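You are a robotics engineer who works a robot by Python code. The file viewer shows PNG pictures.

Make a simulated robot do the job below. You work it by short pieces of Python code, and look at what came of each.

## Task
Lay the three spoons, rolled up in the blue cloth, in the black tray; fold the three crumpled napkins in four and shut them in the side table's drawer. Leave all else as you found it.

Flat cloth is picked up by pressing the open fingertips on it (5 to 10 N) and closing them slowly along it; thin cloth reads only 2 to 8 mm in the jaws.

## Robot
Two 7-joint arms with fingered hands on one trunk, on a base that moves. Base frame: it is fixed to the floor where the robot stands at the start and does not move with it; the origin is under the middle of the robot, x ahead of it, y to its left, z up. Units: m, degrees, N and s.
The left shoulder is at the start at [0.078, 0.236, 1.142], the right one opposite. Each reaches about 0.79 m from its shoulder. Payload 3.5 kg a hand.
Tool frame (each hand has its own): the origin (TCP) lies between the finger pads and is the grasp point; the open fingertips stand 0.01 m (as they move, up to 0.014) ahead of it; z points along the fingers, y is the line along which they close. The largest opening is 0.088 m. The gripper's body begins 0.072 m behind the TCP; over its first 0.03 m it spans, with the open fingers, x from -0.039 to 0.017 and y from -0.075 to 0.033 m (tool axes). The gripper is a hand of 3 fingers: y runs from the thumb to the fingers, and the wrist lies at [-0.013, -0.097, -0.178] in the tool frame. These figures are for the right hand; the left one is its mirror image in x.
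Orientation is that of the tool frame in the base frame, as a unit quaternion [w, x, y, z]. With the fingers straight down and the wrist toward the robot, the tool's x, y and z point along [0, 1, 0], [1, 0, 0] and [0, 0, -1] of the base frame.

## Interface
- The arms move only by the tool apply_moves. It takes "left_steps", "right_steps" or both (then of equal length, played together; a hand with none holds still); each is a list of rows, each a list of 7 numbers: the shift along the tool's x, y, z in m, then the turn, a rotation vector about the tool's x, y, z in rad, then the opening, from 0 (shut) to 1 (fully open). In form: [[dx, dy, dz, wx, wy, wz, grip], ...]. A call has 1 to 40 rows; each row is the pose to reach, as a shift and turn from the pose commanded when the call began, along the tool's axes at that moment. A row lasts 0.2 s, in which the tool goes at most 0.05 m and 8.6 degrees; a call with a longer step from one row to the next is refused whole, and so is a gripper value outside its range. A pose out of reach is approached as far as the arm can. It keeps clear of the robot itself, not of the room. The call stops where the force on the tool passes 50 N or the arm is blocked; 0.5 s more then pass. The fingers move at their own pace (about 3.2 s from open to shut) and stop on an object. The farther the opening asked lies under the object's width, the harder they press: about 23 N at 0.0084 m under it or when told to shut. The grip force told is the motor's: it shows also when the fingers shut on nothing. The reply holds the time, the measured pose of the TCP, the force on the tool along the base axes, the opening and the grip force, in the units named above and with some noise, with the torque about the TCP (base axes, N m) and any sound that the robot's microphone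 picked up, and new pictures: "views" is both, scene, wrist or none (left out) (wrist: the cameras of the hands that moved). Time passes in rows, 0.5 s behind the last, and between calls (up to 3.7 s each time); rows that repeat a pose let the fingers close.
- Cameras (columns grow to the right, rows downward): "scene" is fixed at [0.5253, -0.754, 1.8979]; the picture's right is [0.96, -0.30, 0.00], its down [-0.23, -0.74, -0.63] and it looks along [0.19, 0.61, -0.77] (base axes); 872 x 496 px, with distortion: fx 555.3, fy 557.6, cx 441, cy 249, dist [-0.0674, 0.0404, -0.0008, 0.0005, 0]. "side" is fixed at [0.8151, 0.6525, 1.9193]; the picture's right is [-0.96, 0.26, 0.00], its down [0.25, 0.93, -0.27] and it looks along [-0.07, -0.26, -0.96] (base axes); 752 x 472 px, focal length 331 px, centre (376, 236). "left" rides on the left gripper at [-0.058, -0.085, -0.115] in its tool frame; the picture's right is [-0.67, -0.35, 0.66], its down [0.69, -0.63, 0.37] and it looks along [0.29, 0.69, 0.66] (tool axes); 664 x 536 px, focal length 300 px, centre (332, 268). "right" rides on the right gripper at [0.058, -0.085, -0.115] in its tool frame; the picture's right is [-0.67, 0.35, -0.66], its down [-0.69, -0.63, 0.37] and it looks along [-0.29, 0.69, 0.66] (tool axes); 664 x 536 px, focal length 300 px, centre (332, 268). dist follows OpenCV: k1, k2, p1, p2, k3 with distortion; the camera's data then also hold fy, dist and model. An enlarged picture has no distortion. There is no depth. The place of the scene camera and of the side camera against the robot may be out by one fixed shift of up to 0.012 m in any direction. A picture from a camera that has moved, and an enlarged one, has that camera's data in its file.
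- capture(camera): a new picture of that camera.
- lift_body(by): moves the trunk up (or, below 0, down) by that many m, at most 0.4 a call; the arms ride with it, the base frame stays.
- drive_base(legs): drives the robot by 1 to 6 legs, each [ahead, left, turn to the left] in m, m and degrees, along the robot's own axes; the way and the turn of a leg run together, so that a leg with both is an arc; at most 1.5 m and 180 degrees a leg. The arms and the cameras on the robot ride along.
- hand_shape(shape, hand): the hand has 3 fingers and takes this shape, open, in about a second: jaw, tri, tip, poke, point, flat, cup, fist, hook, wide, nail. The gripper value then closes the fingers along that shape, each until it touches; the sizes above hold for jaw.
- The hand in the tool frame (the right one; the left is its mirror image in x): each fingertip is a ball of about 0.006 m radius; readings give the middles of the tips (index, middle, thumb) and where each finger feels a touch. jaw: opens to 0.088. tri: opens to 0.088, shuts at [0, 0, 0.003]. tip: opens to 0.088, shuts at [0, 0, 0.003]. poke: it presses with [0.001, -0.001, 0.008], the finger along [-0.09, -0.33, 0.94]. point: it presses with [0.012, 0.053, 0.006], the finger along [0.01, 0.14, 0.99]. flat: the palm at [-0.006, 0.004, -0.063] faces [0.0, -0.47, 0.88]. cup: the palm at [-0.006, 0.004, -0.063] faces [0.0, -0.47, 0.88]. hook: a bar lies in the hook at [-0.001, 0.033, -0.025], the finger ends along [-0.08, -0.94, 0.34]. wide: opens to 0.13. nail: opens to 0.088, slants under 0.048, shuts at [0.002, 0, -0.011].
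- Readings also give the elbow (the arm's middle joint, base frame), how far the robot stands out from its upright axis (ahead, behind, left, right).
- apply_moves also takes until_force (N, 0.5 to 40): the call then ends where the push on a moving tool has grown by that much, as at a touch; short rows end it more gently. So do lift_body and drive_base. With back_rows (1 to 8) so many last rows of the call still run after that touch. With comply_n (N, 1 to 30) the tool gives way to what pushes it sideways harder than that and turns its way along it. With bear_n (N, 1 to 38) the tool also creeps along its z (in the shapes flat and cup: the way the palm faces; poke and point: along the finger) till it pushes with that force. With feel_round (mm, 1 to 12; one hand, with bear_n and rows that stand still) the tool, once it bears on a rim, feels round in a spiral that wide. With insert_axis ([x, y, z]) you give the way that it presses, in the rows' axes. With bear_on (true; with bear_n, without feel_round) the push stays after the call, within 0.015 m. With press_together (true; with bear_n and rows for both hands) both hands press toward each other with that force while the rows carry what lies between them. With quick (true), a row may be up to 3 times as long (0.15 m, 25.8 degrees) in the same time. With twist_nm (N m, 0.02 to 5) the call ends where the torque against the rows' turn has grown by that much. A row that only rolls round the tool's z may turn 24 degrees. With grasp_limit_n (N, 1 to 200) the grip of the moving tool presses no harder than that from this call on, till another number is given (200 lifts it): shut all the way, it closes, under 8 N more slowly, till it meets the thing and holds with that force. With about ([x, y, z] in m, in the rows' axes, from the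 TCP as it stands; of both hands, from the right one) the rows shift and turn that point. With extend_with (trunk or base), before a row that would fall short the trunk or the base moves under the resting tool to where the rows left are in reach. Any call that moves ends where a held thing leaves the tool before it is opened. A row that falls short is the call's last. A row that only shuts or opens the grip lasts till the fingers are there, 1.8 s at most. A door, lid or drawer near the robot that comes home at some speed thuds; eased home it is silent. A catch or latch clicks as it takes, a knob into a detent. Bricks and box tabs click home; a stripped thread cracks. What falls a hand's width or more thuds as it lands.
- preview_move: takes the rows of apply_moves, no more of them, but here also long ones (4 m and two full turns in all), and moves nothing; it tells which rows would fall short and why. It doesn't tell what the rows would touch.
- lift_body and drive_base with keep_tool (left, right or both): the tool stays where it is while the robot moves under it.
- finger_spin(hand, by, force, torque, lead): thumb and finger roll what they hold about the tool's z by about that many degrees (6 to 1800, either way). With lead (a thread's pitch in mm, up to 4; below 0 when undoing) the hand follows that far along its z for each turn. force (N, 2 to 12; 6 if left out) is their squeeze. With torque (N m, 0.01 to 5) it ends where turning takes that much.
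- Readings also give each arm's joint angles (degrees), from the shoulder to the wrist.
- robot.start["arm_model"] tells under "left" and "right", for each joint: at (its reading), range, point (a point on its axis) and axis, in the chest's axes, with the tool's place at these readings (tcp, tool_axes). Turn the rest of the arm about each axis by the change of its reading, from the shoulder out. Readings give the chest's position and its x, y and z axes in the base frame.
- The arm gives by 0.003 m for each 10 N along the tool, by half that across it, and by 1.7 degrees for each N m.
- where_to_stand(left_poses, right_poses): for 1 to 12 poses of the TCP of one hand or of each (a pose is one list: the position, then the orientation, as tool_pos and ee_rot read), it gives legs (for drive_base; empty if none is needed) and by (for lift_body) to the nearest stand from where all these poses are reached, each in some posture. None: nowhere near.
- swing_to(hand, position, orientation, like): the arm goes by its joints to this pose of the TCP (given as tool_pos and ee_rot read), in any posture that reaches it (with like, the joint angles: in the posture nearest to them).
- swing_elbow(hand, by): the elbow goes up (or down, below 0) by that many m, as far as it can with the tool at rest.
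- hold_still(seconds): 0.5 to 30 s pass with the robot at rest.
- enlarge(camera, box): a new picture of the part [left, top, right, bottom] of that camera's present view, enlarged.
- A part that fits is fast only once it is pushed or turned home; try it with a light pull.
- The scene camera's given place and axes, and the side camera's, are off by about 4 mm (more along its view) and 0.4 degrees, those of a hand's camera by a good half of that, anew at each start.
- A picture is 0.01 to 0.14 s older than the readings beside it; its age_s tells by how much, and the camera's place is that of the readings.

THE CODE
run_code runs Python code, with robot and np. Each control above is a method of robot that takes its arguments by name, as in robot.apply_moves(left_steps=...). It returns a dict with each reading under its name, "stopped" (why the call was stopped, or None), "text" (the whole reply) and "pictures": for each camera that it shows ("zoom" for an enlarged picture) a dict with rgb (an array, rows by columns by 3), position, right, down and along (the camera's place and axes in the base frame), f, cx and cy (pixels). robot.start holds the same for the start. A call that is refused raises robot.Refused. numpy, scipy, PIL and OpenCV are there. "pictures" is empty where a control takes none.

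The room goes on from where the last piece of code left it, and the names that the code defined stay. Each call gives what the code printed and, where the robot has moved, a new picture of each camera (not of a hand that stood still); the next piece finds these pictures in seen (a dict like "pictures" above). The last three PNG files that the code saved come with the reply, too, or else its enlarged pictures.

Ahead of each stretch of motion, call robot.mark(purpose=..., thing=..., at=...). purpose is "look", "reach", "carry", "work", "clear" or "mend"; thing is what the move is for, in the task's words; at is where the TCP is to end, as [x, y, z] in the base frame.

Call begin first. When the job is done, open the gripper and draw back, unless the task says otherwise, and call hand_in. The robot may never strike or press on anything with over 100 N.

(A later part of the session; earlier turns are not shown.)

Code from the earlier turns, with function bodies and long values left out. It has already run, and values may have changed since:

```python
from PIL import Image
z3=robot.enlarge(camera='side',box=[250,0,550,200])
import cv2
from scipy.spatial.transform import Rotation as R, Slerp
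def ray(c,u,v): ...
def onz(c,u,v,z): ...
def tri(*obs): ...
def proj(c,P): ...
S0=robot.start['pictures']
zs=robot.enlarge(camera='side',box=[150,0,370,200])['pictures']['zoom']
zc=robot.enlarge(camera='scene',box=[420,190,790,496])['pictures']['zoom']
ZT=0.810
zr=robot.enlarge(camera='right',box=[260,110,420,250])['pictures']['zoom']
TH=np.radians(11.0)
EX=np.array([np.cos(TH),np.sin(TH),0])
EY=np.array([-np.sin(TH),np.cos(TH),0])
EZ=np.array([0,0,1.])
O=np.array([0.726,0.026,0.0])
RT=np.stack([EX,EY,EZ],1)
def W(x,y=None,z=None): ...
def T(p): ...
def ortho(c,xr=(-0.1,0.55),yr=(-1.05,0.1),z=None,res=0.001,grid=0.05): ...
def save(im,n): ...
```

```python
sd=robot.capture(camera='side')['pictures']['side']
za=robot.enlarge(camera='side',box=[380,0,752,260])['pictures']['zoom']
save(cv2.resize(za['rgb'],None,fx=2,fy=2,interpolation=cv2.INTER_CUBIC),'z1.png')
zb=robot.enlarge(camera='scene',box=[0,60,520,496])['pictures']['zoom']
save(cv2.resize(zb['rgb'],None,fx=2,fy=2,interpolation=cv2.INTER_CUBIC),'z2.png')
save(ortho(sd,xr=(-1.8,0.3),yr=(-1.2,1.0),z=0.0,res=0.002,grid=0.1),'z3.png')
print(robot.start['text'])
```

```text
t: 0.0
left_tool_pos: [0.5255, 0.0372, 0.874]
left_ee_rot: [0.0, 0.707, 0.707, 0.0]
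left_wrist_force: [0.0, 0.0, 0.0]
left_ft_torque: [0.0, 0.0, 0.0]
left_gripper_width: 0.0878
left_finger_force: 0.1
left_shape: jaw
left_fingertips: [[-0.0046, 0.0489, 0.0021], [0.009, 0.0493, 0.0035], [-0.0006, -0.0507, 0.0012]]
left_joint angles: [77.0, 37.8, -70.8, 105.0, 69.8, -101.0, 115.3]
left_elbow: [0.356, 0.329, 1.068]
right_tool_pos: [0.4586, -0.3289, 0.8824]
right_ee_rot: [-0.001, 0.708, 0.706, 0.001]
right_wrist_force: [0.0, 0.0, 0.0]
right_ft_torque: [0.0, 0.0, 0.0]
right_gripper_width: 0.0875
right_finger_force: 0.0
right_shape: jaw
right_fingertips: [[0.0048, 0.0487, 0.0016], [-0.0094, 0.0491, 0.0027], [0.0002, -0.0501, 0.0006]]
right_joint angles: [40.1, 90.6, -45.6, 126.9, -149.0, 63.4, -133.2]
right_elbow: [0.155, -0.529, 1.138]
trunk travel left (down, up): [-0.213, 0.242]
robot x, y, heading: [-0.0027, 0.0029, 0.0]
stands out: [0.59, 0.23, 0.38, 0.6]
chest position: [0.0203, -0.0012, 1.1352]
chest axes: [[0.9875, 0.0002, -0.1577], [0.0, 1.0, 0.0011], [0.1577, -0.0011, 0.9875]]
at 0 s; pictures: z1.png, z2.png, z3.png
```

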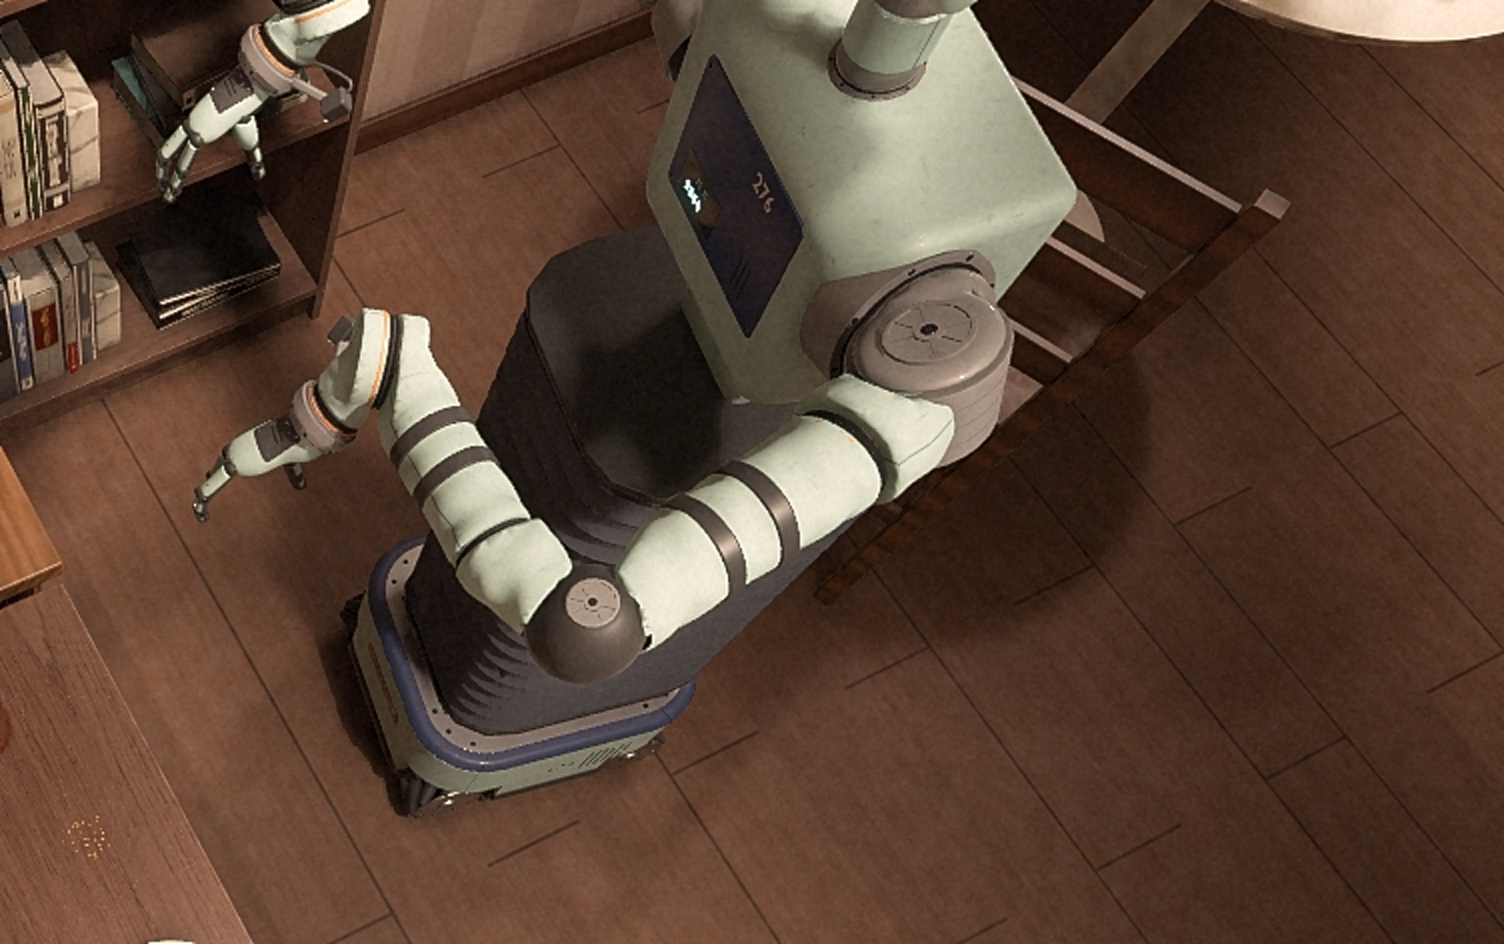

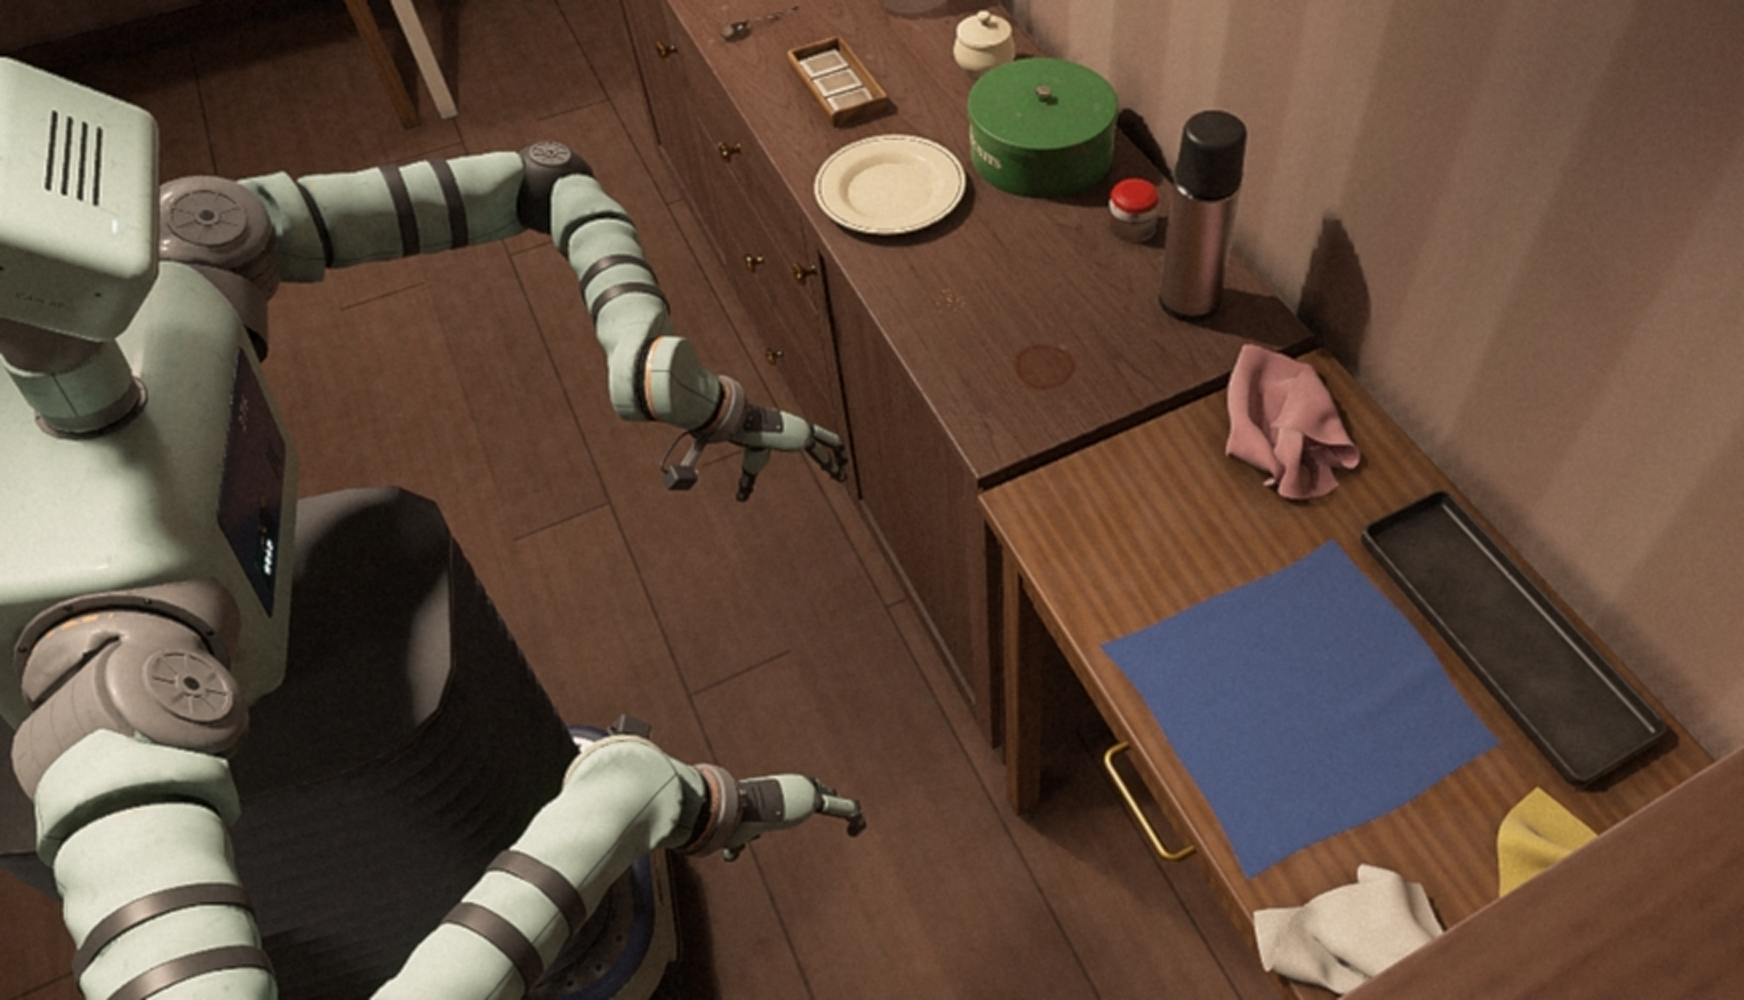

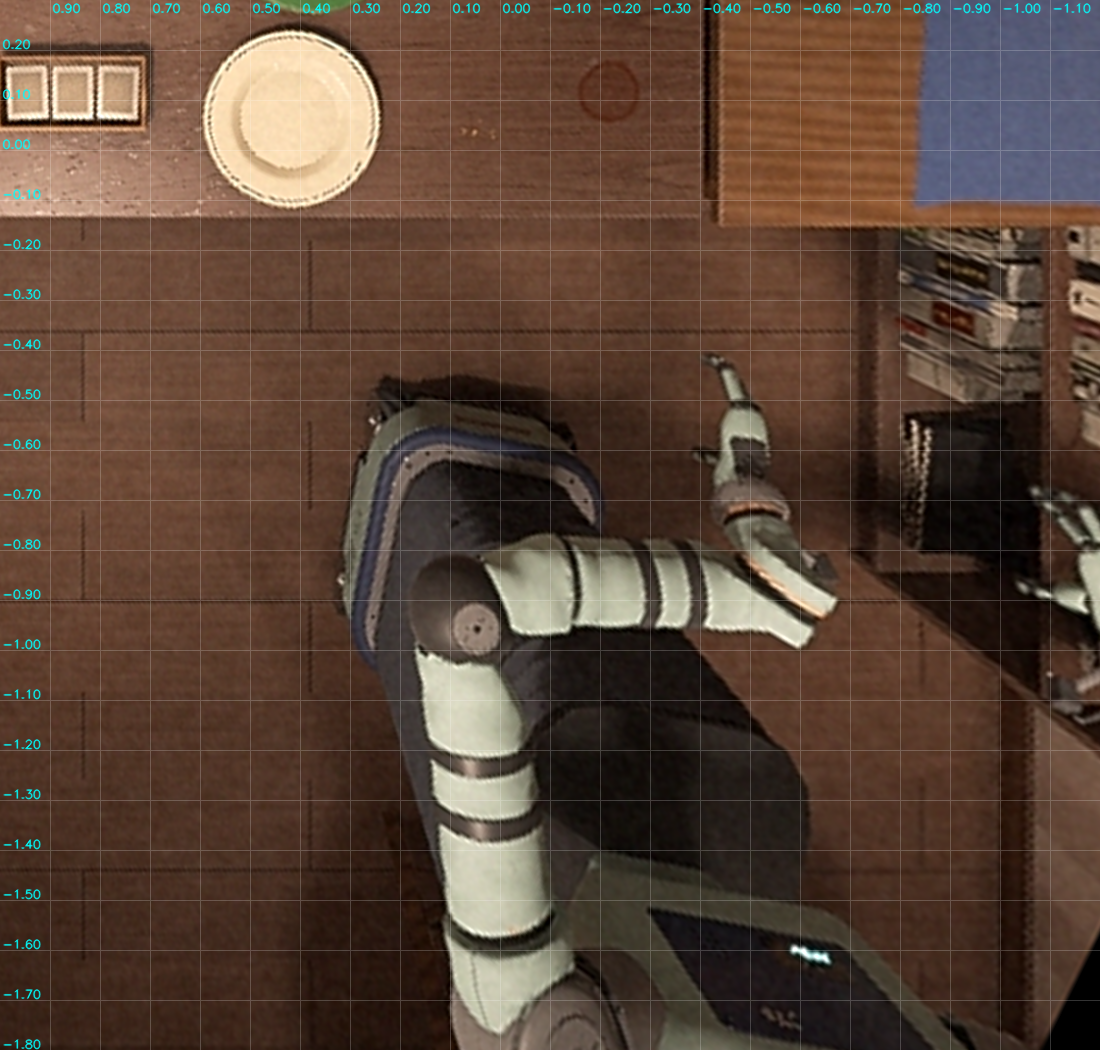

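```python
for n,a,b in [('FR',(526,322),(452,672)),('FL',(585,462),(452,545)),('FL2',(612,492),(437,503)),('FR2',(550,258),(415,728))]:
    print(n,tri((za,a[0]/2,a[1]/2),(zb,b[0]/2,b[1]/2)))
print('base', onz(za,415/2,812/2,0.0), onz(za,345/2,610/2,0.05), onz(za,660/2,745/2,0.05))
print('chair leg',T(onz(za,822/2,600/2,0)))
# thermos, sideboard
print('thermos top',[T(x) if i==0 else x for i,x in enumerate(tri((sd,251,201),(zb,1215/2,127/2)))])
print('sideboard corner',[T(x) if i==0 else x for i,x in enumerate(tri((zs,1199/2,757/2),(zc,278/2,257/2)))])
print('tray rim', [T(tri((zs,a[0]/2,a[1]/2),(zc,b[0]/2,b[1]/2))[0]) for a,b in [((693,635),(833,335)),((568,682),(945,282)),((443,388),(1258,617)),((562,346),(1138,688))]])
AM=robot.start['arm_model']
def rotv(a,t): return R.from_rotvec(np.array(a)/np.linalg.norm(a)*t).as_matrix()
def fk(hand,q):
    m=AM[hand]; Rm=np.eye(3); t=np.zeros(3); pts=[]; axs=[]
    for i in range(7):
        p=np.array(m['point'][i]);a=np.array(m['axis'][i])
        pts.append(Rm@p+t);axs.append(Rm@a)
        Ri=rotv(a,np.radians(q[i]-m['at'][i]))
        t=t+Rm@(p-Ri@p); Rm=Rm@Ri
    return Rm@np.array(m['tcp'])+t, Rm@np.array(m['tool_axes']).T, np.array(pts),np.array(axs)
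st=robot.start
CA=np.array(st['chest axes']).T; CP=np.array(st['chest position'])
for h in ['left','right']:
    p,Rm,pts,axs=fk(h,st[h+'_joint angles']); print(h,CA@p+CP,st[h+'_tool_pos']); print(CA@Rm); print(pts@CA.T+CP)
```

```text
FR (array([ 0.1988, -0.0757,  0.8796]), [0.0033, 0.0033])
FL (array([0.1929, 0.0857, 0.8618]), [0.0003, 0.0003])
FL2 (array([0.1855, 0.1317, 0.8755]), [0.002, 0.002])
FR2 (array([ 0.165 , -0.1307,  0.8958]), [0.0035, 0.0035])
base [0.2045 0.1788 0.    ] [ 0.2181 -0.1857  0.05  ] [-0.2099  0.188   0.05  ]
chair leg [-1.3236  0.227   0.    ]
thermos top [array([0.3643, 0.1429, 1.0724]), [0.0001, 0.0001]]
sideboard corner [array([0.009, 0.021, 0.81 ]), [0.0009, 0.0009]]
tray rim [array([ 0.3274, -0.2462,  0.8273]), array([ 0.43  , -0.2485,  0.8295]), array([ 0.4306, -0.5557,  0.8304]), array([ 0.3281, -0.5546,  0.828 ])]
left [0.5224 0.0383 0.8763] [0.5255, 0.0372, 0.874]
[[ 0.0003  1.      0.0018]
 [ 1.     -0.0003  0.0004]
 [ 0.0003  0.0018 -1.    ]]
[[0.0562 0.1731 1.1303]
 [0.0776 0.2359 1.1419]
 [0.1577 0.2719 1.1204]
 [0.3557 0.3295 1.0679]
 [0.3967 0.2433 1.0586]
 [0.4252 0.051  1.054 ]
 [0.4584 0.051  1.0101]]
right [ 0.4559 -0.3281  0.8852] [0.4586, -0.3289, 0.8824]
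[[ 0.0027  1.      0.0025]
 [ 1.     -0.0027  0.0022]
 [ 0.0022  0.0025 -1.    ]]
[[ 0.0562 -0.173   1.1303]
 [ 0.0696 -0.239   1.1327]
 [ 0.0871 -0.3275  1.1368]
 [ 0.155  -0.5291  1.1382]
 [ 0.2343 -0.4822  1.1115]
 [ 0.3586 -0.3409  1.0628]
 [ 0.3918 -0.3409  1.019 ]]
at 0 s; pictures: none, as the robot has not moved
```

```python
def tool(yaw,pitch=0,roll=0):
    """tool axes in table frame: yaw of tool y from +X (deg); pitch>0: fingers point forward along tool y; roll about tool y"""
    B=np.array([[0,1,0],[1,0,0],[0,0,-1.]]).T
    return R.from_euler('z',yaw,degrees=True).as_matrix()@B@R.from_euler('x',-pitch,degrees=True).as_matrix()@R.from_euler('y',roll,degrees=True).as_matrix()
def ik(hand,p,Rm,q0,iters=60,w=None):
    q=np.array(q0,float);rng=np.array(AM[hand]['range'])
    for it in range(iters):
        pc,Rc,pts,axs=fk(hand,q)
        e=np.r_[p-pc,0.3*R.from_matrix(Rm@Rc.T).as_rotvec()]
        if np.linalg.norm(e)<2e-4: return q,True
        J=np.r_[np.cross(axs,pc-pts).T,0.3*axs.T]
        dq=J.T@np.linalg.solve(J@J.T+1e-4*np.eye(6),e)
        m=np.abs(dq).max()
        if m>0.35: dq*=0.35/m
        q=np.clip(q+np.degrees(dq),rng[:,0]+2,rng[:,1]-2)
    return q,False
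def chestT(stand,dz=0):
    x,y,h=stand; Rz=R.from_euler('z',h,degrees=True).as_matrix()
    return np.array([x,y,dz])+Rz@np.array([0.023,-0.004*0,1.1352]),Rz@CA
def boxd(P,lo,hi):
    d=np.maximum(np.maximum(np.array(lo)-P,P-np.array(hi)),0);return np.linalg.norm(d,axis=-1)
def armpts(hand,q,cp,ca):
    p,Rm,pts,axs=fk(hand,q); pts=pts@ca.T+cp; p=ca@p+cp; Rm=ca@Rm
    out=[];rad=[]
    for a,b,r in [(pts[1],pts[3],0.055),(pts[3],pts[5],0.05),(pts[5],pts[6],0.05),(pts[6],p+Rm@np.array([0,-0.03,-0.09]),0.04)]:
        for s in np.linspace(0,1,7): out.append(a+(b-a)*s);rad.append(r)
    sx=1 if hand=='right' else -1
    out.append(p+Rm@np.array([sx*0.058,-0.085,-0.115]));rad.append(0.025)
    return np.array(out),np.array(rad),pts
def clear(hand,q,cp,ca):
    P,r,pts=armpts(hand,q,cp,ca)
    return dict(book=round(float((boxd(P,[-0.81,-1.1,0],[-0.04,-0.69,1.6])-r).min()),3),
      table=round(float((boxd(P,[0,-1,0.66],[0.47,2,0.81])-r).min()),3),
      wall=round(float(min((0.475-P[:,0]-r).min(),(P[:,1]+1.0-r).min())),3),
      thermos=round(float((boxd(P,[0.364,0.143,0.8],[0.364,0.143,1.04])-r-0.04).min()),3)),pts
rs=np.random.RandomState(0)
def sols(hand,stand,p,Rm,dz=0,n=40):
    cp,ca=chestT(stand,dz); out=[]
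    rng=np.array(AM[hand]['range'])
    for i in range(n):
        q0=np.array(AM[hand]['at']) if i==0 else rs.uniform(rng[:,0]*0.8,rng[:,1]*0.8)
        q,ok=ik(hand,ca.T@(np.array(p)-cp),ca.T@Rm,q0)
        if ok:
            c,pts=clear(hand,q,cp,ca); out.append((q,c,pts[3]))
    return out
print(tool(0,20))
import time
for stand in [(-0.30,-0.30,-60),(-0.29,-0.33,-70),(-0.29,-0.36,-45)]:
  for nm,p,Rm in [('A',(0.047,-0.735,0.817),tool(-180)),('B',(0.23,-0.775,0.817),tool(-90)),('C',(0.16,-0.90,0.817),tool(-75)),('C tilt',(0.16,-0.90,0.817),tool(-75,20))]:
    t0=time.time();s=sols('left',stand,p,Rm,n=14)
    print(stand,nm,len(s),round(time.time()-t0,1))
    for q,c,e in s[:3]: print('   ',q.round(0),c,e.round(2))
```

```text
[[ 0.      0.9397  0.342 ]
 [ 1.      0.      0.    ]
 [ 0.      0.342  -0.9397]]
(-0.3, -0.3, -60) A 10 0.1
    [ 77.  31. -69.  51. 144. -93. -65.] {'book': 0.077, 'table': 0.057, 'wall': 0.202, 'thermos': 0.489} [ 0.14 -0.47  1.06]
    [  98.   29. -121.   51.  -33.   75.   47.] {'book': 0.077, 'table': 0.057, 'wall': 0.202, 'thermos': 0.492} [ 0.12 -0.5   1.14]
    [ 62.   1.  12.  50. 155. 147.  19.] {'book': 0.077, 'table': 0.057, 'wall': 0.202, 'thermos': 0.486} [ 0.03 -0.48  0.97]
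(-0.3, -0.3, -60) B 10 0.1
    [ 72.  46. -69.  58.  98. -46.   6.] {'book': 0.187, 'table': 0.057, 'wall': 0.182, 'thermos': 0.463} [ 0.2  -0.4   1.07]
    [ 92.  -7. 112.  58. -24. -75. -59.] {'book': 0.101, 'table': 0.057, 'wall': 0.182, 'thermos': 0.491} [ 0.   -0.54  1.07]
    [ 59.   4.  32.  58. 162.  90. 110.] {'book': 0.171, 'table': 0.057, 'wall': 0.182, 'thermos': 0.486} [ 0.05 -0.46  0.96]
(-0.3, -0.3, -60) C 0 0.2
(-0.3, -0.3, -60) C tilt 8 0.1
    [ 77.  26. -76.  44.  45. -25.  59.] {'book': 0.088, 'table': 0.041, 'wall': 0.117, 'thermos': 0.489} [ 0.12 -0.48  1.04]
    [ 97.  -9. 139.  43. 138.  28.  83.] {'book': 0.053, 'table': 0.041, 'wall': 0.117, 'thermos': 0.492} [-0.02 -0.55  1.08]
    [ 62.   0.  12.  43.  17. -42.  -1.] {'book': 0.088, 'table': 0.041, 'wall': 0.117, 'thermos': 0.486} [ 0.03 -0.48  0.97]
(-0.29, -0.33, -70) A 8 0.1
    [ 69.  55. -71.  81. 141. -78. -61.] {'book': 0.077, 'table': 0.057, 'wall': 0.202, 'thermos': 0.519} [ 0.21 -0.48  1.07]
    [ 93. -20. 110.  81.  61. 146. -33.] {'book': -0.01, 'table': 0.057, 'wall': 0.202, 'thermos': 0.534} [-0.1  -0.61  1.06]
    [  55.   48.  -46.   80. -108.   96.   73.] {'book': 0.077, 'table': 0.057, 'wall': 0.202, 'thermos': 0.513} [ 0.19 -0.47  1.01]
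(-0.29, -0.33, -70) B 10 0.1
    [ 65.  71. -73.  84.  88. -37.  22.] {'book': 0.187, 'table': 0.057, 'wall': 0.173, 'thermos': 0.473} [ 0.25 -0.41  1.1 ]
    [ 57.  68. -60.  83.  86. -44.  22.] {'book': 0.187, 'table': 0.057, 'wall': 0.174, 'thermos': 0.464} [ 0.25 -0.4   1.08]
    [ 41.  55. -27.  83.  79. -65.  18.] {'book': 0.187, 'table': 0.057, 'wall': 0.182, 'thermos': 0.459} [ 0.22 -0.39  1.  ]
(-0.29, -0.33, -70) C 10 0.1
    [ 72.  44. -68.  61.  72. -53.  51.] {'book': 0.097, 'table': 0.057, 'wall': 0.089, 'thermos': 0.53} [ 0.17 -0.52  1.06]
    [ 58.  31. -27.  60.  54. -72.  38.] {'book': 0.097, 'table': 0.057, 'wall': 0.089, 'thermos': 0.527} [ 0.13 -0.52  0.98]
    [ 68. -10.  59.  61. 133.  76. 127.] {'book': 0.025, 'table': 0.057, 'wall': 0.089, 'thermos': 0.529} [-0.03 -0.58  0.98]
(-0.29, -0.33, -70) C tilt 7 0.1
    [ 64.  50. -69.  76.  30. -40.  82.] {'book': 0.088, 'table': 0.041, 'wall': 0.117, 'thermos': 0.521} [ 0.2  -0.48  1.04]
    [ 46.  -5.  29.  75.  18. -60.  -7.] {'book': 0.065, 'table': 0.038, 'wall': 0.117, 'thermos': 0.524} [-0.02 -0.51  0.9 ]
    [ 44.  30. -22.  75.  31. -52.  40.] {'book': 0.088, 'table': 0.041, 'wall': 0.117, 'thermos': 0.52} [ 0.13 -0.46  0.93]
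(-0.29, -0.36, -45) A 8 0.1
    [ 82.  17. -72.  48. 144. -96. -66.] {'book': 0.077, 'table': 0.057, 'wall': 0.202, 'thermos': 0.496} [ 0.13 -0.47  1.06]
    [  69.  -20.   32.   47.   69. -155.  -50.] {'book': 0.075, 'table': 0.057, 'wall': 0.202, 'thermos': 0.494} [-0.01 -0.5   0.99]
    [  77.   14.  -59.   48.  134. -103.  -61.] {'book': 0.077, 'table': 0.057, 'wall': 0.202, 'thermos': 0.495} [ 0.12 -0.46  1.03]
(-0.29, -0.36, -45) B 13 0.0
    [ 77.  32. -70.  55.  98. -49.   2.] {'book': 0.187, 'table': 0.057, 'wall': 0.182, 'thermos': 0.469} [ 0.18 -0.4   1.06]
    [ 100.   29. -123.   54.  -34.   23.  141.] {'book': 0.187, 'table': 0.057, 'wall': 0.182, 'thermos': 0.495} [ 0.16 -0.45  1.15]
    [ 60.   4.   3.  54.  51. -84.  -9.] {'book': 0.187, 'table': 0.057, 'wall': 0.182, 'thermos': 0.493} [ 0.09 -0.44  0.96]
(-0.29, -0.36, -45) C 0 0.2
(-0.29, -0.36, -45) C tilt 7 0.1
    [ 82.  12. -81.  40.  49. -23.  53.] {'book': 0.088, 'table': 0.041, 'wall': 0.117, 'thermos': 0.496} [ 0.1  -0.48  1.05]
    [ 72.   8. -52.  40.  42. -31.  32.] {'book': 0.088, 'table': 0.041, 'wall': 0.117, 'thermos': 0.495} [ 0.09 -0.47  1.01]
    [ 65.  -7.  -6.  39.  23. -40.   3.] {'book': 0.088, 'table': 0.041, 'wall': 0.117, 'thermos': 0.494} [ 0.04 -0.48  0.98]
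at 0 s; pictures: none, as the robot has not moved
```

```python
from scipy.interpolate import CubicSpline, PchipInterpolator
from scipy.spatial.transform import RotationSpline
last=dict(robot.start)
def upd(r):
    for k,v in r.items():
        if k!='pictures': last[k]=v
    return r
def poseT(h):
    q=last[h+'_ee_rot']; Rm=R.from_quat([q[1],q[2],q[3],q[0]]).as_matrix()
    return T(last[h+'_tool_pos']),RT.T@Rm
def chest_now():
    return T(last['chest position']),RT.T@np.array(last['chest axes']).T
def stand_now():
    x,y,h=last['robot x, y, heading']; p=T([x,y,0]); return np.array([p[0],p[1],h-11.0])
def ypr(Rm):
    B=np.array([[0,1,0],[1,0,0],[0,0,-1.]]).T
    a=R.from_matrix(Rm@B.T).as_euler('ZYX',degrees=True); return np.array([a[0],-a[1],a[2]])
def show(hs=('left','right')):
    print('t',last['t'],'stand',stand_now().round(3),'stopped',last['stopped'])
    cp,ca=chest_now()
    for h in hs:
        p,Rm=poseT(h); c,pts=clear(h,last[h+'_joint angles'],cp,ca)
        print(h,p.round(4),'ypr',ypr(Rm).round(1),'w',last[h+'_gripper_width'],'gf',last[h+'_finger_force'],'F',(RT.T@np.array(last[h+'_wrist_force'])).round(1),'q',np.round(last[h+'_joint angles']).astype(int).tolist(),'elb',T(last[h+'_elbow']).round(2),c)
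    known=('t:','left_','right_','trunk travel','robot x','stands out','chest ')
    for l in last['text'].split('\n'):
        if not l.startswith(known) or 'touch' in l or 'feel' in l: print('  |',l)
grip={'left':1.0,'right':1.0}
def dense(h,wps,start=None):
    p0,R0=start if start is not None else poseT(h)
    P=[p0];Rs=[R0];G=[grip[h]]
    for w in wps:
        P.append(np.array(w[0],float) if w[0] is not None else P[-1]);Rs.append(w[1] if len(w)>1 and w[1] is not None else Rs[-1]);G.append(w[2] if len(w)>2 and w[2] is not None else G[-1])
    return np.array(P),R.from_matrix(np.array(Rs)),np.array(G)
def plan(left=None,right=None,v=0.04,w=7.0,ease=True,nmin=2,starts={}):
    D={h:dense(h,x,starts.get(h)) for h,x in (('left',left),('right',right)) if x}
    nw=len(next(iter(D.values()))[0]); seg=np.zeros(nw-1)
    vs=np.broadcast_to(np.array(v,float),(nw-1,))
    for h,(P,Rs,G) in D.items():
        assert len(P)==nw
        seg=np.maximum(seg,np.maximum(np.linalg.norm(np.diff(P,axis=0),axis=1)/vs,np.degrees((Rs[:-1].inv()*Rs[1:]).magnitude())/w))
    seg=np.maximum(seg,0.3); tt=np.r_[0,np.cumsum(seg)]
    n=max(nmin,int(np.ceil(tt[-1]+(1.5 if ease else 0))))
    while True:
        u=np.arange(n+1,dtype=float)
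        if ease and n>=4:
            vel=np.minimum(1,np.minimum((u[1:]-0.2)/2.0,(n-u[:-1]-0.2)/2.0)); s=np.r_[0,np.cumsum(vel)]; s=s/s[-1]*tt[-1]
        else: s=u/n*tt[-1]
        s=np.clip(s,0,tt[-1]); out={};ok=True
        for h,(P,Rs,G) in D.items():
            pp=PchipInterpolator(tt,P)(s) if nw>2 else P[0]+np.outer(s/tt[-1],P[1]-P[0])
            rr=Slerp(tt,Rs)(s); gg=np.interp(s,tt,G)
            if np.linalg.norm(np.diff(pp,axis=0),axis=1).max()>0.0485 or np.degrees((rr[:-1].inv()*rr[1:]).magnitude()).max()>8.4: ok=False
            out[h]=(pp,rr,gg)
        if ok: return out
        n+=1
def rows_of(pl,i0=0,i1=None):
    out={}
    for h,(pp,rr,gg) in pl.items():
        R0=rr[i0].as_matrix(); j=len(pp) if i1 is None else i1+1
        out[h+'_steps']=[[*map(float,R0.T@(pp[i]-pp[i0])),*map(float,(rr[i0].inv()*rr[i]).as_rotvec()),float(np.clip(gg[i],0,1))] for i in range(i0+1,j)]
    return out
def simul(pl,chest=None,q0={},verbose=True):
    cp,ca=chest or chest_now(); res={}
    for h,(pp,rr,gg) in pl.items():
        q=np.array(q0.get(h,last[h+'_joint angles']),float); mn={}; bad=[];qs=[]
        for i in range(len(pp)):
            q,ok=ik(h,ca.T@(pp[i]-cp),ca.T@rr[i].as_matrix(),q); qs.append(q)
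            if not ok: bad.append(i)
            c,pts=clear(h,q,cp,ca)
            for k in c: mn[k]=min(mn.get(k,9),c[k])
        qs=np.array(qs)
        if verbose: print(h,'rows',len(pp)-1,'bad',bad,mn,'q end',q.round(0),'elb',pts[3].round(2),'max dq',np.abs(np.diff(qs,axis=0)).max().round(0))
        res[h]=q
    return res
def prev(pl):
    r=robot.preview_move(**rows_of(pl)); print(r['text']); return r
def run(pl,hold=0,**kw):
    n=len(next(iter(pl.values()))[0])-1; i=0; r=None
    while i<n:
        j=min(n,i+40-hold); rw=rows_of(pl,i,j)
        if j==n and hold:
            for k in rw: rw[k]+= [list(rw[k][-1]) for _ in range(hold)]
        r=upd(robot.apply_moves(**rw,**kw))
        for h in pl: grip[h]=float(pl[h][2][j])
        if r['stopped']: print('STOPPED',r['stopped']); break
        i=j
    return r
def mark(purpose,thing,at): robot.mark(purpose=purpose,thing=thing,at=[float(x) for x in W(at)])
show()
for stand in [(-0.28,-0.26,-80),(-0.28,-0.28,-75),(-0.29,-0.30,-70)]:
  cp,ca=chestT(stand)
  for nm,p,Rm in [('B',(0.23,-0.765,0.817),tool(-90)),('C',(0.15,-0.895,0.817),tool(-78)),('A',(0.047,-0.735,0.817),tool(-180)),('put180',(0.21,-0.34,0.83),tool(-180)),('put0',(0.21,-0.34,0.83),tool(0))]:
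    q=np.array(AM['left']['at']); 
    q,ok=ik('left',ca.T@(np.array((0.23,-0.6,0.9))-cp),ca.T@tool(-90),q)
    q,ok=ik('left',ca.T@(np.array(p)-cp),ca.T@Rm,q); c,pts=clear('left',q,cp,ca)
    print(stand,nm,ok,q.round(0),c,pts[3].round(2))
```

```text
t 0.0 stand [ -0.72    0.116 -11.   ] stopped None
left [-0.1947  0.0493  0.874 ] ypr [-11.  -0.   0.] w 0.0878 gf 0.1 F [0. 0. 0.] q [77, 38, -71, 105, 70, -101, 115] elb [-0.31  0.37  1.07] {'book': 0.675, 'table': 0.236, 'wall': 0.662, 'thermos': 0.517}
right [-0.3302 -0.2974  0.8824] ypr [-11.2  -0.    0.2] w 0.0875 gf 0.0 F [0. 0. 0.] q [40, 91, -46, 127, -149, 63, -133] elb [-0.67 -0.44  1.14] {'book': 0.199, 'table': 0.358, 'wall': 0.509, 'thermos': 0.766}
(-0.28, -0.26, -80) B True [ 54.  75. -61.  81.  88. -40.  23.] {'book': 0.187, 'table': 0.057, 'wall': 0.171, 'thermos': 0.456} [ 0.25 -0.4   1.09]
(-0.28, -0.26, -80) C True [ 69.  47. -60.  54.  74. -53.  43.] {'book': 0.091, 'table': 0.057, 'wall': 0.094, 'thermos': 0.505} [ 0.16 -0.52  1.05]
(-0.28, -0.26, -80) A True [ 63.  58. -62.  73. 141. -82. -60.] {'book': 0.077, 'table': 0.057, 'wall': 0.202, 'thermos': 0.5} [ 0.2  -0.47  1.06]
(-0.28, -0.26, -80) put180 True [  76.  124. -123.  114.  159.  -66. -120.] {'book': 0.337, 'table': 0.07, 'wall': 0.118, 'thermos': 0.319} [ 0.24 -0.2   1.24]
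(-0.28, -0.26, -80) put0 False [  89.  130. -145.  142.   39.  -90.  170.] {'book': 0.336, 'table': 0.069, 'wall': 0.195, 'thermos': 0.288} [ 0.23 -0.16  1.22]
(-0.28, -0.28, -75) B True [ 59.  71. -65.  81.  87. -41.  23.] {'book': 0.187, 'table': 0.057, 'wall': 0.169, 'thermos': 0.454} [ 0.25 -0.4   1.09]
(-0.28, -0.28, -75) C True [ 72.  43. -64.  53.  75. -52.  44.] {'book': 0.091, 'table': 0.057, 'wall': 0.094, 'thermos': 0.503} [ 0.16 -0.52  1.06]
(-0.28, -0.28, -75) A True [ 67.  53. -65.  73. 140. -83. -60.] {'book': 0.077, 'table': 0.057, 'wall': 0.202, 'thermos': 0.498} [ 0.2  -0.47  1.06]
(-0.28, -0.28, -75) put180 True [  60.  120. -107.  115.  161.  -64. -120.] {'book': 0.342, 'table': 0.07, 'wall': 0.118, 'thermos': 0.321} [ 0.24 -0.2   1.24]
(-0.28, -0.28, -75) put0 False [  84.  123. -140.  142.   40.  -90.  170.] {'book': 0.338, 'table': 0.065, 'wall': 0.188, 'thermos': 0.293} [ 0.23 -0.17  1.23]
(-0.29, -0.3, -70) B True [ 62.  66. -66.  78.  89. -42.  20.] {'book': 0.187, 'table': 0.057, 'wall': 0.18, 'thermos': 0.455} [ 0.24 -0.39  1.08]
(-0.29, -0.3, -70) C True [ 74.  38. -66.  51.  76. -51.  40.] {'book': 0.091, 'table': 0.057, 'wall': 0.094, 'thermos': 0.508} [ 0.15 -0.52  1.06]
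(-0.29, -0.3, -70) A True [ 69.  49. -66.  71. 140. -85. -60.] {'book': 0.077, 'table': 0.057, 'wall': 0.202, 'thermos': 0.503} [ 0.19 -0.47  1.06]
(-0.29, -0.3, -70) put180 True [  45.  116.  -88.  113.  162.  -67. -119.] {'book': 0.348, 'table': 0.07, 'wall': 0.118, 'thermos': 0.317} [ 0.23 -0.19  1.23]
(-0.29, -0.3, -70) put0 False [  54.  118. -106.  142.   42.  -87.  170.] {'book': 0.345, 'table': 0.068, 'wall': 0.195, 'thermos': 0.309} [ 0.22 -0.18  1.24]
at 0 s; pictures: none, as the robot has not moved
```

```python
def quatW(Rm):
    q=R.from_matrix(RT@Rm).as_quat(); return [float(q[3]),float(q[0]),float(q[1]),float(q[2])]
def poseW(p,Rm): return [*map(float,W(p)),*quatW(Rm)]
r=robot.where_to_stand(left_poses=[poseW((0.23,-0.765,0.817),tool(-90)),poseW((0.15,-0.895,0.817),tool(-78)),poseW((0.047,-0.735,0.817),tool(-180)),poseW((0.21,-0.34,0.83),tool(-180))])
print(r['text'] if isinstance(r,dict) else r)
def loc(x,y,z,stand=None):
    s=stand_now() if stand is None else stand; c,sn=np.cos(np.radians(s[2])),np.sin(np.radians(s[2]))
    return np.array([s[0]+c*x-sn*y,s[1]+sn*x+c*y,z])
h0=stand_now()[2]
pl=plan(left=[(loc(0.40,0.385,0.97),tool(h0-12),0.5)],right=[(loc(0.29,-0.12,0.90),tool(h0+45,20),1.0)])
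res=simul(pl); prev(pl)
for h in res:
    cp,ca=chestT((-0.28,-0.27,-78)); c,pts=clear(h,res[h],cp,ca); print(h,c,pts[[1,3,5]].round(2))
    cp,ca=chestT((0,0,0)); c,pts=clear(h,res[h],cp,ca); print(pts[[1,3,5]].round(2))
```

```text
legs: [[0.45, -0.375, 0.0], [0.0, 0.0, -60.0]]
by: -0.1
left rows 12 bad [] {'book': 0.674, 'table': 0.232, 'wall': 0.659, 'thermos': 0.515} q end [ 54. 122. -61. 131.  95. -34.  36.] elb [-0.56  0.6   1.27] max dq 14.0
right rows 12 bad [5, 6, 7, 8, 9, 10, 11, 12] {'book': 0.198, 'table': 0.355, 'wall': 0.508, 'thermos': 0.764} q end [  -4.   58.  -22.  142. -162.   65. -170.] elb [-0.77 -0.37  0.96] max dq 13.0
right hand would fall short: row 6, 7, 8, 9, 10, 11, 12 (row 6: joint 4 at its end (1 is at the shoulder); short by 0.023 m and 4.0 degrees; the last pose is in reach with the trunk moved by 0.1 m; with extend_with the robot looks for a place from which the rows are in reach)
left fingertips at the last pose, as now bent (base frame): [[0.443, 0.374, 0.969], [0.447, 0.387, 0.968], [0.347, 0.399, 0.97]]
right fingertips at the last pose, as now bent (base frame): [[0.315, -0.08, 0.916], [0.326, -0.089, 0.916], [0.253, -0.149, 0.884]]
left {'book': 0.224, 'table': 0.21, 'wall': 0.187, 'thermos': 0.357} [[-0.03 -0.29  1.14]
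 [ 0.23 -0.22  1.27]
 [ 0.2  -0.48  1.15]]
[[0.08 0.24 1.14]
 [0.06 0.51 1.27]
 [0.31 0.42 1.15]]
right {'book': 0.058, 'table': 0.4, 'wall': 0.368, 'thermos': 0.919} [[-0.5  -0.38  1.13]
 [-0.75 -0.41  0.96]
 [-0.5  -0.56  0.96]]
[[ 0.06 -0.24  1.13]
 [ 0.04 -0.49  0.96]
 [ 0.24 -0.28  0.96]]
at 0 s; pictures: scene, side
```

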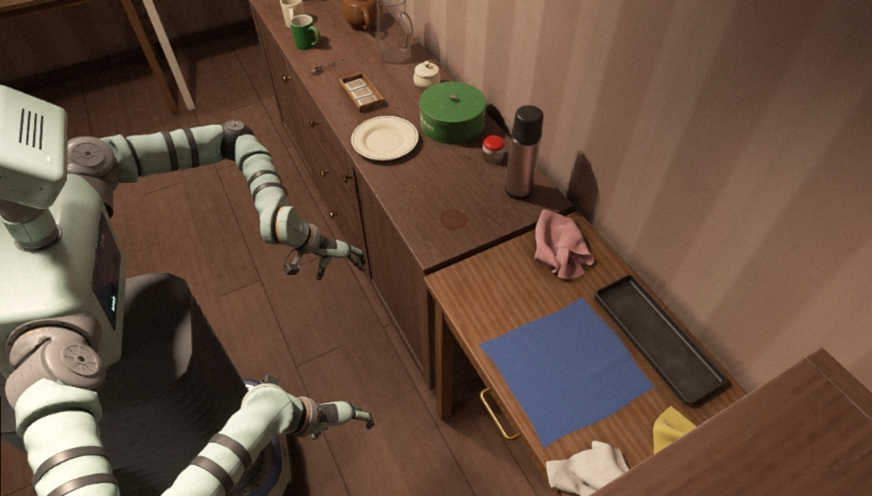

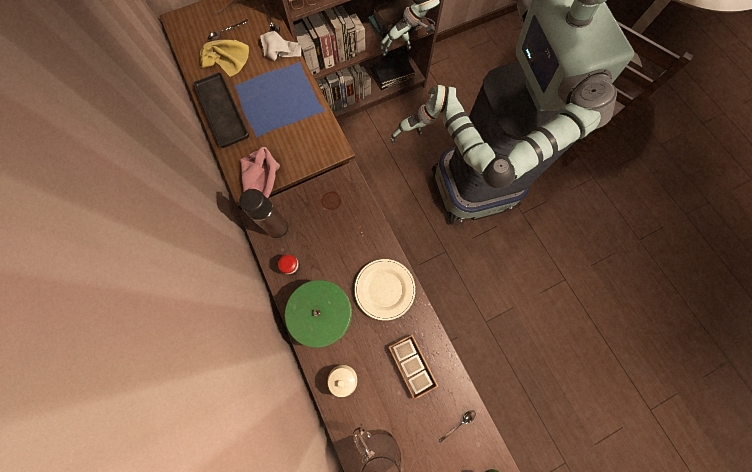

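```python
stand=(-0.34,-0.19,-10)
cp,ca=chestT(stand)
for nm,p,Rm in [('near0',(0.03,-0.45,0.817),tool(0)),('near45',(0.03,-0.45,0.817),tool(45)),('near90',(0.03,-0.45,0.817),tool(90)),('far0',(0.29,-0.45,0.817),tool(0)),('far45',(0.29,-0.45,0.817),tool(45)),('mid0 hi',(0.15,-0.3,1.05),tool(0)),('mid0 hi pitch',(0.15,-0.3,1.05),tool(0,45)),('mid90',(0.15,-0.3,0.817),tool(90))]:
    s=sols('right',stand,p,Rm,n=150)
    s=[x for x in s if x[1]['book']>0.02 and x[1]['table']>0.02 and x[0][2]<40]
    print(nm,len(s))
    for br in (1,-1):
        ss=sorted([x for x in s if x[0][5]*br>0],key=lambda x:x[2][2])
        if ss:
            for k in sorted(set([0,len(ss)//2,len(ss)-1])): print('   ',ss[k][0].round(0),ss[k][2].round(2),ss[k][1]['book'])
```

```text
near0 38
    [  8.  -3.  -0. 133. 143. 116. 134.] [-0.3  -0.42  0.83] 0.177
    [  9. -21.  10. 133. 135. 115. 115.] [-0.28 -0.34  0.85] 0.177
    [  9. -21.  10. 133. 135. 115. 115.] [-0.28 -0.34  0.85] 0.177
    [   8.   -3.   -0.  133.   41. -116.   31.] [-0.3  -0.42  0.83] 0.177
    [   9.  -21.   10.  133.   31. -115.   11.] [-0.28 -0.34  0.85] 0.177
    [  15.   36.  -21.  133.   52. -105.   66.] [-0.29 -0.61  0.88] 0.024
near45 16
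    [  15.   29.   -5.  123. -162.  106.  122.] [-0.28 -0.58  0.87] 0.05
    [  15.   29.   -5.  123. -162.  106.  122.] [-0.28 -0.58  0.87] 0.05
    [  15.   29.   -5.  123. -162.  106.  122.] [-0.28 -0.58  0.87] 0.05
    [  17.   -2.   14.  123.   86. -140.    6.] [-0.25 -0.44  0.83] 0.113
    [  25.  -21.   31.  124.   83. -161.    1.] [-0.21 -0.35  0.86] 0.113
    [  14.   28.   -4.  123.   85. -107.    9.] [-0.28 -0.58  0.87] 0.054
near90 23
    [  26.   27.   -3.  106. -162.  137.   64.] [-0.22 -0.58  0.88] 0.059
    [  26.   27.   -3.  106. -162.  137.   64.] [-0.22 -0.58  0.88] 0.059
    [  26.   32.   -8.  107. -152.  128.   71.] [-0.22 -0.6   0.89] 0.037
    [  26.   15.    5.  106.  132. -162.    2.] [-0.21 -0.53  0.86] 0.1
    [  26.   20.    2.  106.  125. -150.   -6.] [-0.21 -0.55  0.87] 0.088
    [  27.   34.  -10.  107.  119. -124.  -19.] [-0.22 -0.61  0.9 ] 0.028
far0 75
    [ 55.  -6.  22.  68. 148.  85. 143.] [-0.08 -0.41  0.93] 0.199
    [  67.   37.  -56.   69. -152.   65. -159.] [-0.07 -0.58  1.03] 0.051
    [ 110.   28. -145.   68.  -97.   11. -108.] [-0.01 -0.5   1.2 ] 0.139
    [ 52.   2.   8.  68.  27. -86.  22.] [-0.09 -0.45  0.93] 0.186
    [ 58.  28. -34.  68.  54. -75.  47.] [-0.08 -0.56  0.98] 0.079
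    [ 110.   28. -145.   68.   89.  -11.   78.] [-0.01 -0.5   1.2 ] 0.139
far45 93
    [  62.   15.   -0.   47. -162.   88.  104.] [-0.06 -0.5   0.98] 0.131
    [ 78.  38. -74.  48. -84.  52. 124.] [-0.04 -0.57  1.07] 0.061
    [ 102.   29. -145.   47.   16.   39.   87.] [-0.01 -0.52  1.15] 0.122
    [ 62.  11.   9.  47.  63. -91. -26.] [-0.05 -0.49  0.98] 0.145
    [ 66.  29. -35.  47.  95. -71. -22.] [-0.06 -0.55  1.01] 0.082
    [ 102.   29. -145.   47. -144.  -39.  -73.] [-0.01 -0.52  1.15] 0.122
mid0 hi 41
    [  89.   41.  -54.  110. -162.  118. -149.] [-0.03 -0.57  1.14] 0.061
    [  99.   46.  -66.  111. -148.  104. -137.] [-0.04 -0.58  1.2 ] 0.053
    [ 152.   37. -132.  110.  -97.   38. -102.] [-0.12 -0.47  1.4 ] 0.166
    [  72.   19.  -27.  109.  104. -162.  121.] [-0.03 -0.5   1.03] 0.135
    [  81.   33.  -41.  110.   99. -135.  113.] [-0.03 -0.55  1.09] 0.084
    [120.  50. -92. 111.  98. -79. 106.] [-0.06 -0.57  1.29] 0.067
mid0 hi pitch 76
    [ 33.  -5. -26. 131. 128.  91. 170.] [-0.17 -0.4   0.87] 0.198
    [  56.   29.  -47.  132.  132.  111. -157.] [-0.09 -0.56  0.97] 0.075
    [ 120.   44. -110.  133.  157.  110.  -89.] [-0.05 -0.55  1.27] 0.088
    [ 31. -10. -24. 131.   0. -88.  38.] [-0.18 -0.38  0.86] 0.198
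    [ 26. -21. -20. 131.  -3. -81.  23.] [-0.21 -0.33  0.87] 0.198
    [ 149.   24. -138.  132.   51.  -94. -170.] [-0.09 -0.41  1.37] 0.207
mid90 74
    [ 47.  -6.   4.  78. 162. 138.  54.] [-0.11 -0.41  0.91] 0.198
    [  58.   27.  -42.   79. -126.   91.   98.] [-0.08 -0.55  0.97] 0.085
    [ 116.   23. -145.   79.   23.   42.   49.] [-0.01 -0.46  1.22] 0.174
    [  47.   -6.    4.   78.   87. -138.  -22.] [-0.11 -0.41  0.91] 0.198
    [ 58.  27. -42.  79. 108. -91. -28.] [-0.08 -0.55  0.97] 0.085
    [ 116.   23. -145.   79. -136.  -42. -110.] [-0.01 -0.46  1.22] 0.175
at 0 s; pictures: none, as the robot has not moved
```

```python
def full_clear(h,q,stand):
    cp,ca=chestT(stand); c,pts=clear(h,q,cp,ca); p,Rm,_,_=fk(h,q); p=ca@p+cp; Rm=ca@Rm
    tips=np.array([p+Rm@np.array(t) for t in [(0,0.055,0),(0,-0.055,0),(0,0.05,-0.05)]])
    return min(c['book'],float(boxd(tips,[-0.81,-1.1,0],[-0.04,-0.69,1.6]).min()-0.012))
cp,ca=chestT((0,0,0))
for p,Rm in [((0.31,-0.05,0.90),tool(55,20)),((0.30,-0.02,0.92),tool(65,30)),((0.31,-0.08,0.88),tool(45,15)),((0.29,0.0,0.93),tool(70,35)),((0.32,-0.04,0.92),tool(55,20))]:
    for q0 in [(15,25,-10,130,85,-105,10),(15,40,-10,130,85,-105,10)]:
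        q,ok=ik('right',ca.T@(np.array(p)-cp),ca.T@Rm,q0); c,pts=clear('right',q,cp,ca)
        print(p,ok,q.round(0),pts[3].round(2),pts[5].round(2),[round(full_clear('right',q,s),3) for s in [(-0.28,-0.27,-78),(-0.30,-0.24,-55),(-0.32,-0.21,-30),(-0.34,-0.19,-10)]])
```

```text
(0.31, -0.05, 0.9) False [   1.    8.  -20.  142.   65. -106.   16.] [ 0.05 -0.27  0.83] [ 0.26 -0.18  1.  ] [0.065, 0.088, 0.149, 0.169]
(0.31, -0.05, 0.9) False [   4.   14.  -22.  142.   63. -101.   20.] [ 0.06 -0.3   0.83] [ 0.26 -0.18  1.  ] [0.06, 0.086, 0.133, 0.137]
(0.3, -0.02, 0.92) False [  0.   6. -18. 142.  73. -98.   3.] [ 0.04 -0.26  0.83] [ 0.26 -0.18  1.  ] [0.072, 0.088, 0.148, 0.182]
(0.3, -0.02, 0.92) False [  2.  11. -20. 142.  71. -92.   5.] [ 0.05 -0.29  0.83] [ 0.26 -0.18  1.  ] [0.071, 0.086, 0.147, 0.153]
(0.31, -0.08, 0.88) False [  -4.    8.  -19.  142.   56. -107.   20.] [ 0.02 -0.27  0.83] [ 0.25 -0.18  0.98] [0.057, 0.09, 0.15, 0.174]
(0.31, -0.08, 0.88) False [  -1.   15.  -22.  142.   55. -103.   25.] [ 0.03 -0.31  0.84] [ 0.25 -0.18  0.98] [0.051, 0.086, 0.143, 0.138]
(0.29, 0.0, 0.93) False [ -0.   4. -20. 142.  77. -94.  -3.] [ 0.04 -0.25  0.83] [ 0.25 -0.17  1.  ] [0.08, 0.094, 0.156, 0.192]
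(0.29, 0.0, 0.93) False [  1.   9. -21. 142.  75. -89.  -2.] [ 0.05 -0.28  0.83] [ 0.26 -0.17  1.  ] [0.078, 0.093, 0.155, 0.164]
(0.32, -0.04, 0.92) False [   9.    9.  -21.  142.   66. -111.   25.] [ 0.09 -0.27  0.83] [ 0.27 -0.16  1.02] [0.053, 0.084, 0.144, 0.161]
(0.32, -0.04, 0.92) False [  11.   15.  -23.  142.   65. -106.   29.] [ 0.1  -0.3   0.84] [ 0.27 -0.17  1.02] [0.047, 0.082, 0.111, 0.128]
at 0 s; pictures: none, as the robot has not moved
```

```python
cp,ca=chestT((0,0,0))
for p,Rm in [((0.31,0.05,0.91),tool(70,25)),((0.30,0.08,0.92),tool(75,30)),((0.32,0.04,0.90),tool(65,20)),((0.33,0.02,0.90),tool(60,15)),((0.30,0.05,0.90),tool(75,10))]:
    for q0 in [(15,15,-20,130,85,-105,10),(25,30,-40,130,85,-105,10)]:
        q,ok=ik('right',ca.T@(np.array(p)-cp),ca.T@Rm,q0); c,pts=clear('right',q,cp,ca)
        print(p,ok,q.round(0),pts[3].round(2),pts[5].round(2),[round(full_clear('right',q,s),3) for s in [(-0.28,-0.27,-78),(-0.30,-0.24,-55),(-0.32,-0.21,-30),(-0.34,-0.19,-10)]])
```

```text
(0.31, 0.05, 0.91) True [  12.    2.  -31.  139.   64. -100.   10.] [ 0.1  -0.23  0.83] [ 0.27 -0.11  1.03] [0.081, 0.12, 0.173, 0.199]
(0.31, 0.05, 0.91) True [ 19.  13. -35. 139.  61. -90.  18.] [ 0.14 -0.28  0.84] [ 0.27 -0.11  1.03] [0.081, 0.119, 0.111, 0.143]
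(0.3, 0.08, 0.92) True [ 11.  -1. -33. 136.  65. -95.   4.] [ 0.1  -0.21  0.83] [ 0.27 -0.09  1.03] [0.087, 0.129, 0.187, 0.199]
(0.3, 0.08, 0.92) True [ 18.   9. -37. 136.  62. -86.  10.] [ 0.13 -0.26  0.84] [ 0.27 -0.09  1.03] [0.087, 0.129, 0.133, 0.166]
(0.32, 0.04, 0.9) True [  14.    3.  -32.  138.   60. -104.   18.] [ 0.11 -0.24  0.83] [ 0.27 -0.1   1.03] [0.077, 0.122, 0.164, 0.193]
(0.32, 0.04, 0.9) True [ 21.  14. -37. 139.  58. -95.  26.] [ 0.15 -0.29  0.84] [ 0.27 -0.1   1.03] [0.077, 0.105, 0.1, 0.136]
(0.33, 0.02, 0.9) True [  18.    6.  -31.  139.   61. -111.   29.] [ 0.14 -0.25  0.84] [ 0.27 -0.11  1.05] [0.069, 0.116, 0.142, 0.177]
(0.33, 0.02, 0.9) True [  25.   17.  -37.  140.   60. -103.   37.] [ 0.18 -0.3   0.85] [ 0.27 -0.11  1.05] [0.069, 0.079, 0.078, 0.12]
(0.3, 0.05, 0.9) True [  27.    8.  -37.  135.   74. -116.   32.] [ 0.18 -0.25  0.85] [ 0.28 -0.08  1.06] [0.079, 0.103, 0.118, 0.168]
(0.3, 0.05, 0.9) True [  34.   16.  -42.  136.   73. -107.   36.] [ 0.22 -0.28  0.87] [ 0.28 -0.08  1.06] [0.079, 0.053, 0.07, 0.127]
at 0 s; pictures: none, as the robot has not moved
```

```python
h0=stand_now()[2]
mark('reach','the spoons',loc(0.43,0.36,0.93))
pl=plan(left=[(loc(0.43,0.36,0.93),tool(h0-5),0.42)])
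simul(pl); r=run(pl)
pR=loc(0.31,0.05,0.91); RR=tool(h0+70,25)
mark('reach','the spoons',pR)
ps=poseW(pR,RR)
r=upd(robot.swing_to(hand='right',position=ps[:3],orientation=ps[3:],like=[23,20,-38,139,60,-85,22]))
show(); print(r['text'])
```

```text
left rows 11 bad [] {'book': 0.674, 'table': 0.232, 'wall': 0.659, 'thermos': 0.514} q end [ 53. 109. -60. 131.  73. -45.  66.] elb [-0.51  0.61  1.22] max dq 9.0
t 7.0 stand [ -0.72    0.116 -11.   ] stopped None
left [-0.2286  0.3895  0.9296] ypr [-16.1   0.2  -0.2] w 0.0382 gf 0.0 F [-1.6 -1.4 -1.5] q [51, 110, -58, 131, 73, -44, 66] elb [-0.51  0.61  1.22] {'book': 0.971, 'table': 0.296, 'wall': 0.696, 'thermos': 0.596}
right [-0.4056  0.106   0.9101] ypr [58.9 24.8  0.1] w 0.0878 gf 0.2 F [-0.2 -0.8 -2.1] q [44, 38, -57, 140, 47, -65, 44] elb [-0.54 -0.31  0.94] {'book': 0.332, 'table': 0.434, 'wall': 0.642, 'thermos': 0.731}
t: 7.0
left_tool_pos: [0.4273, 0.3647, 0.9296]
left_ee_rot: [0.002, 0.738, 0.675, 0.0]
left_wrist_force: [-1.3, -1.7, -1.5]
left_ft_torque: [0.15, -0.2, 0.0]
left_gripper_width: 0.0382
left_finger_force: 0.0
left_shape: jaw
left_fingertips: [[-0.0053, 0.0252, 0.0029], [0.0096, 0.024, 0.0038], [-0.0002, -0.0248, 0.0018]]
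left_joint angles: [51.1, 109.6, -58.4, 131.0, 73.3, -44.2, 65.9]
left_elbow: [0.106, 0.525, 1.224]
right_tool_pos: [0.3076, 0.0527, 0.9101]
right_ee_rot: [0.037, 0.17, 0.962, 0.212]
right_wrist_force: [0.0, -0.8, -2.1]
right_ft_torque: [0.4, 0.02, 0.14]
right_gripper_width: 0.0878
right_finger_force: 0.2
right_shape: jaw
right_fingertips: [[0.0048, 0.0487, 0.0016], [-0.0094, 0.0491, 0.0027], [0.0002, -0.0501, 0.0006]]
right_joint angles: [43.9, 37.7, -56.8, 140.4, 47.2, -65.3, 44.5]
right_elbow: [0.255, -0.377, 0.938]
trunk travel left (down, up): [-0.213, 0.242]
robot x, y, heading: [-0.0027, 0.0029, 0.0]
stands out: [0.48, 0.23, 0.6, 0.44]
chest position: [0.0193, 0.0012, 1.1352]
chest axes: [[0.9876, -0.0002, -0.1568], [0.0, 1.0, -0.001], [0.1568, 0.001, 0.9876]]
at 7 s; pictures: scene, right, left, side
```

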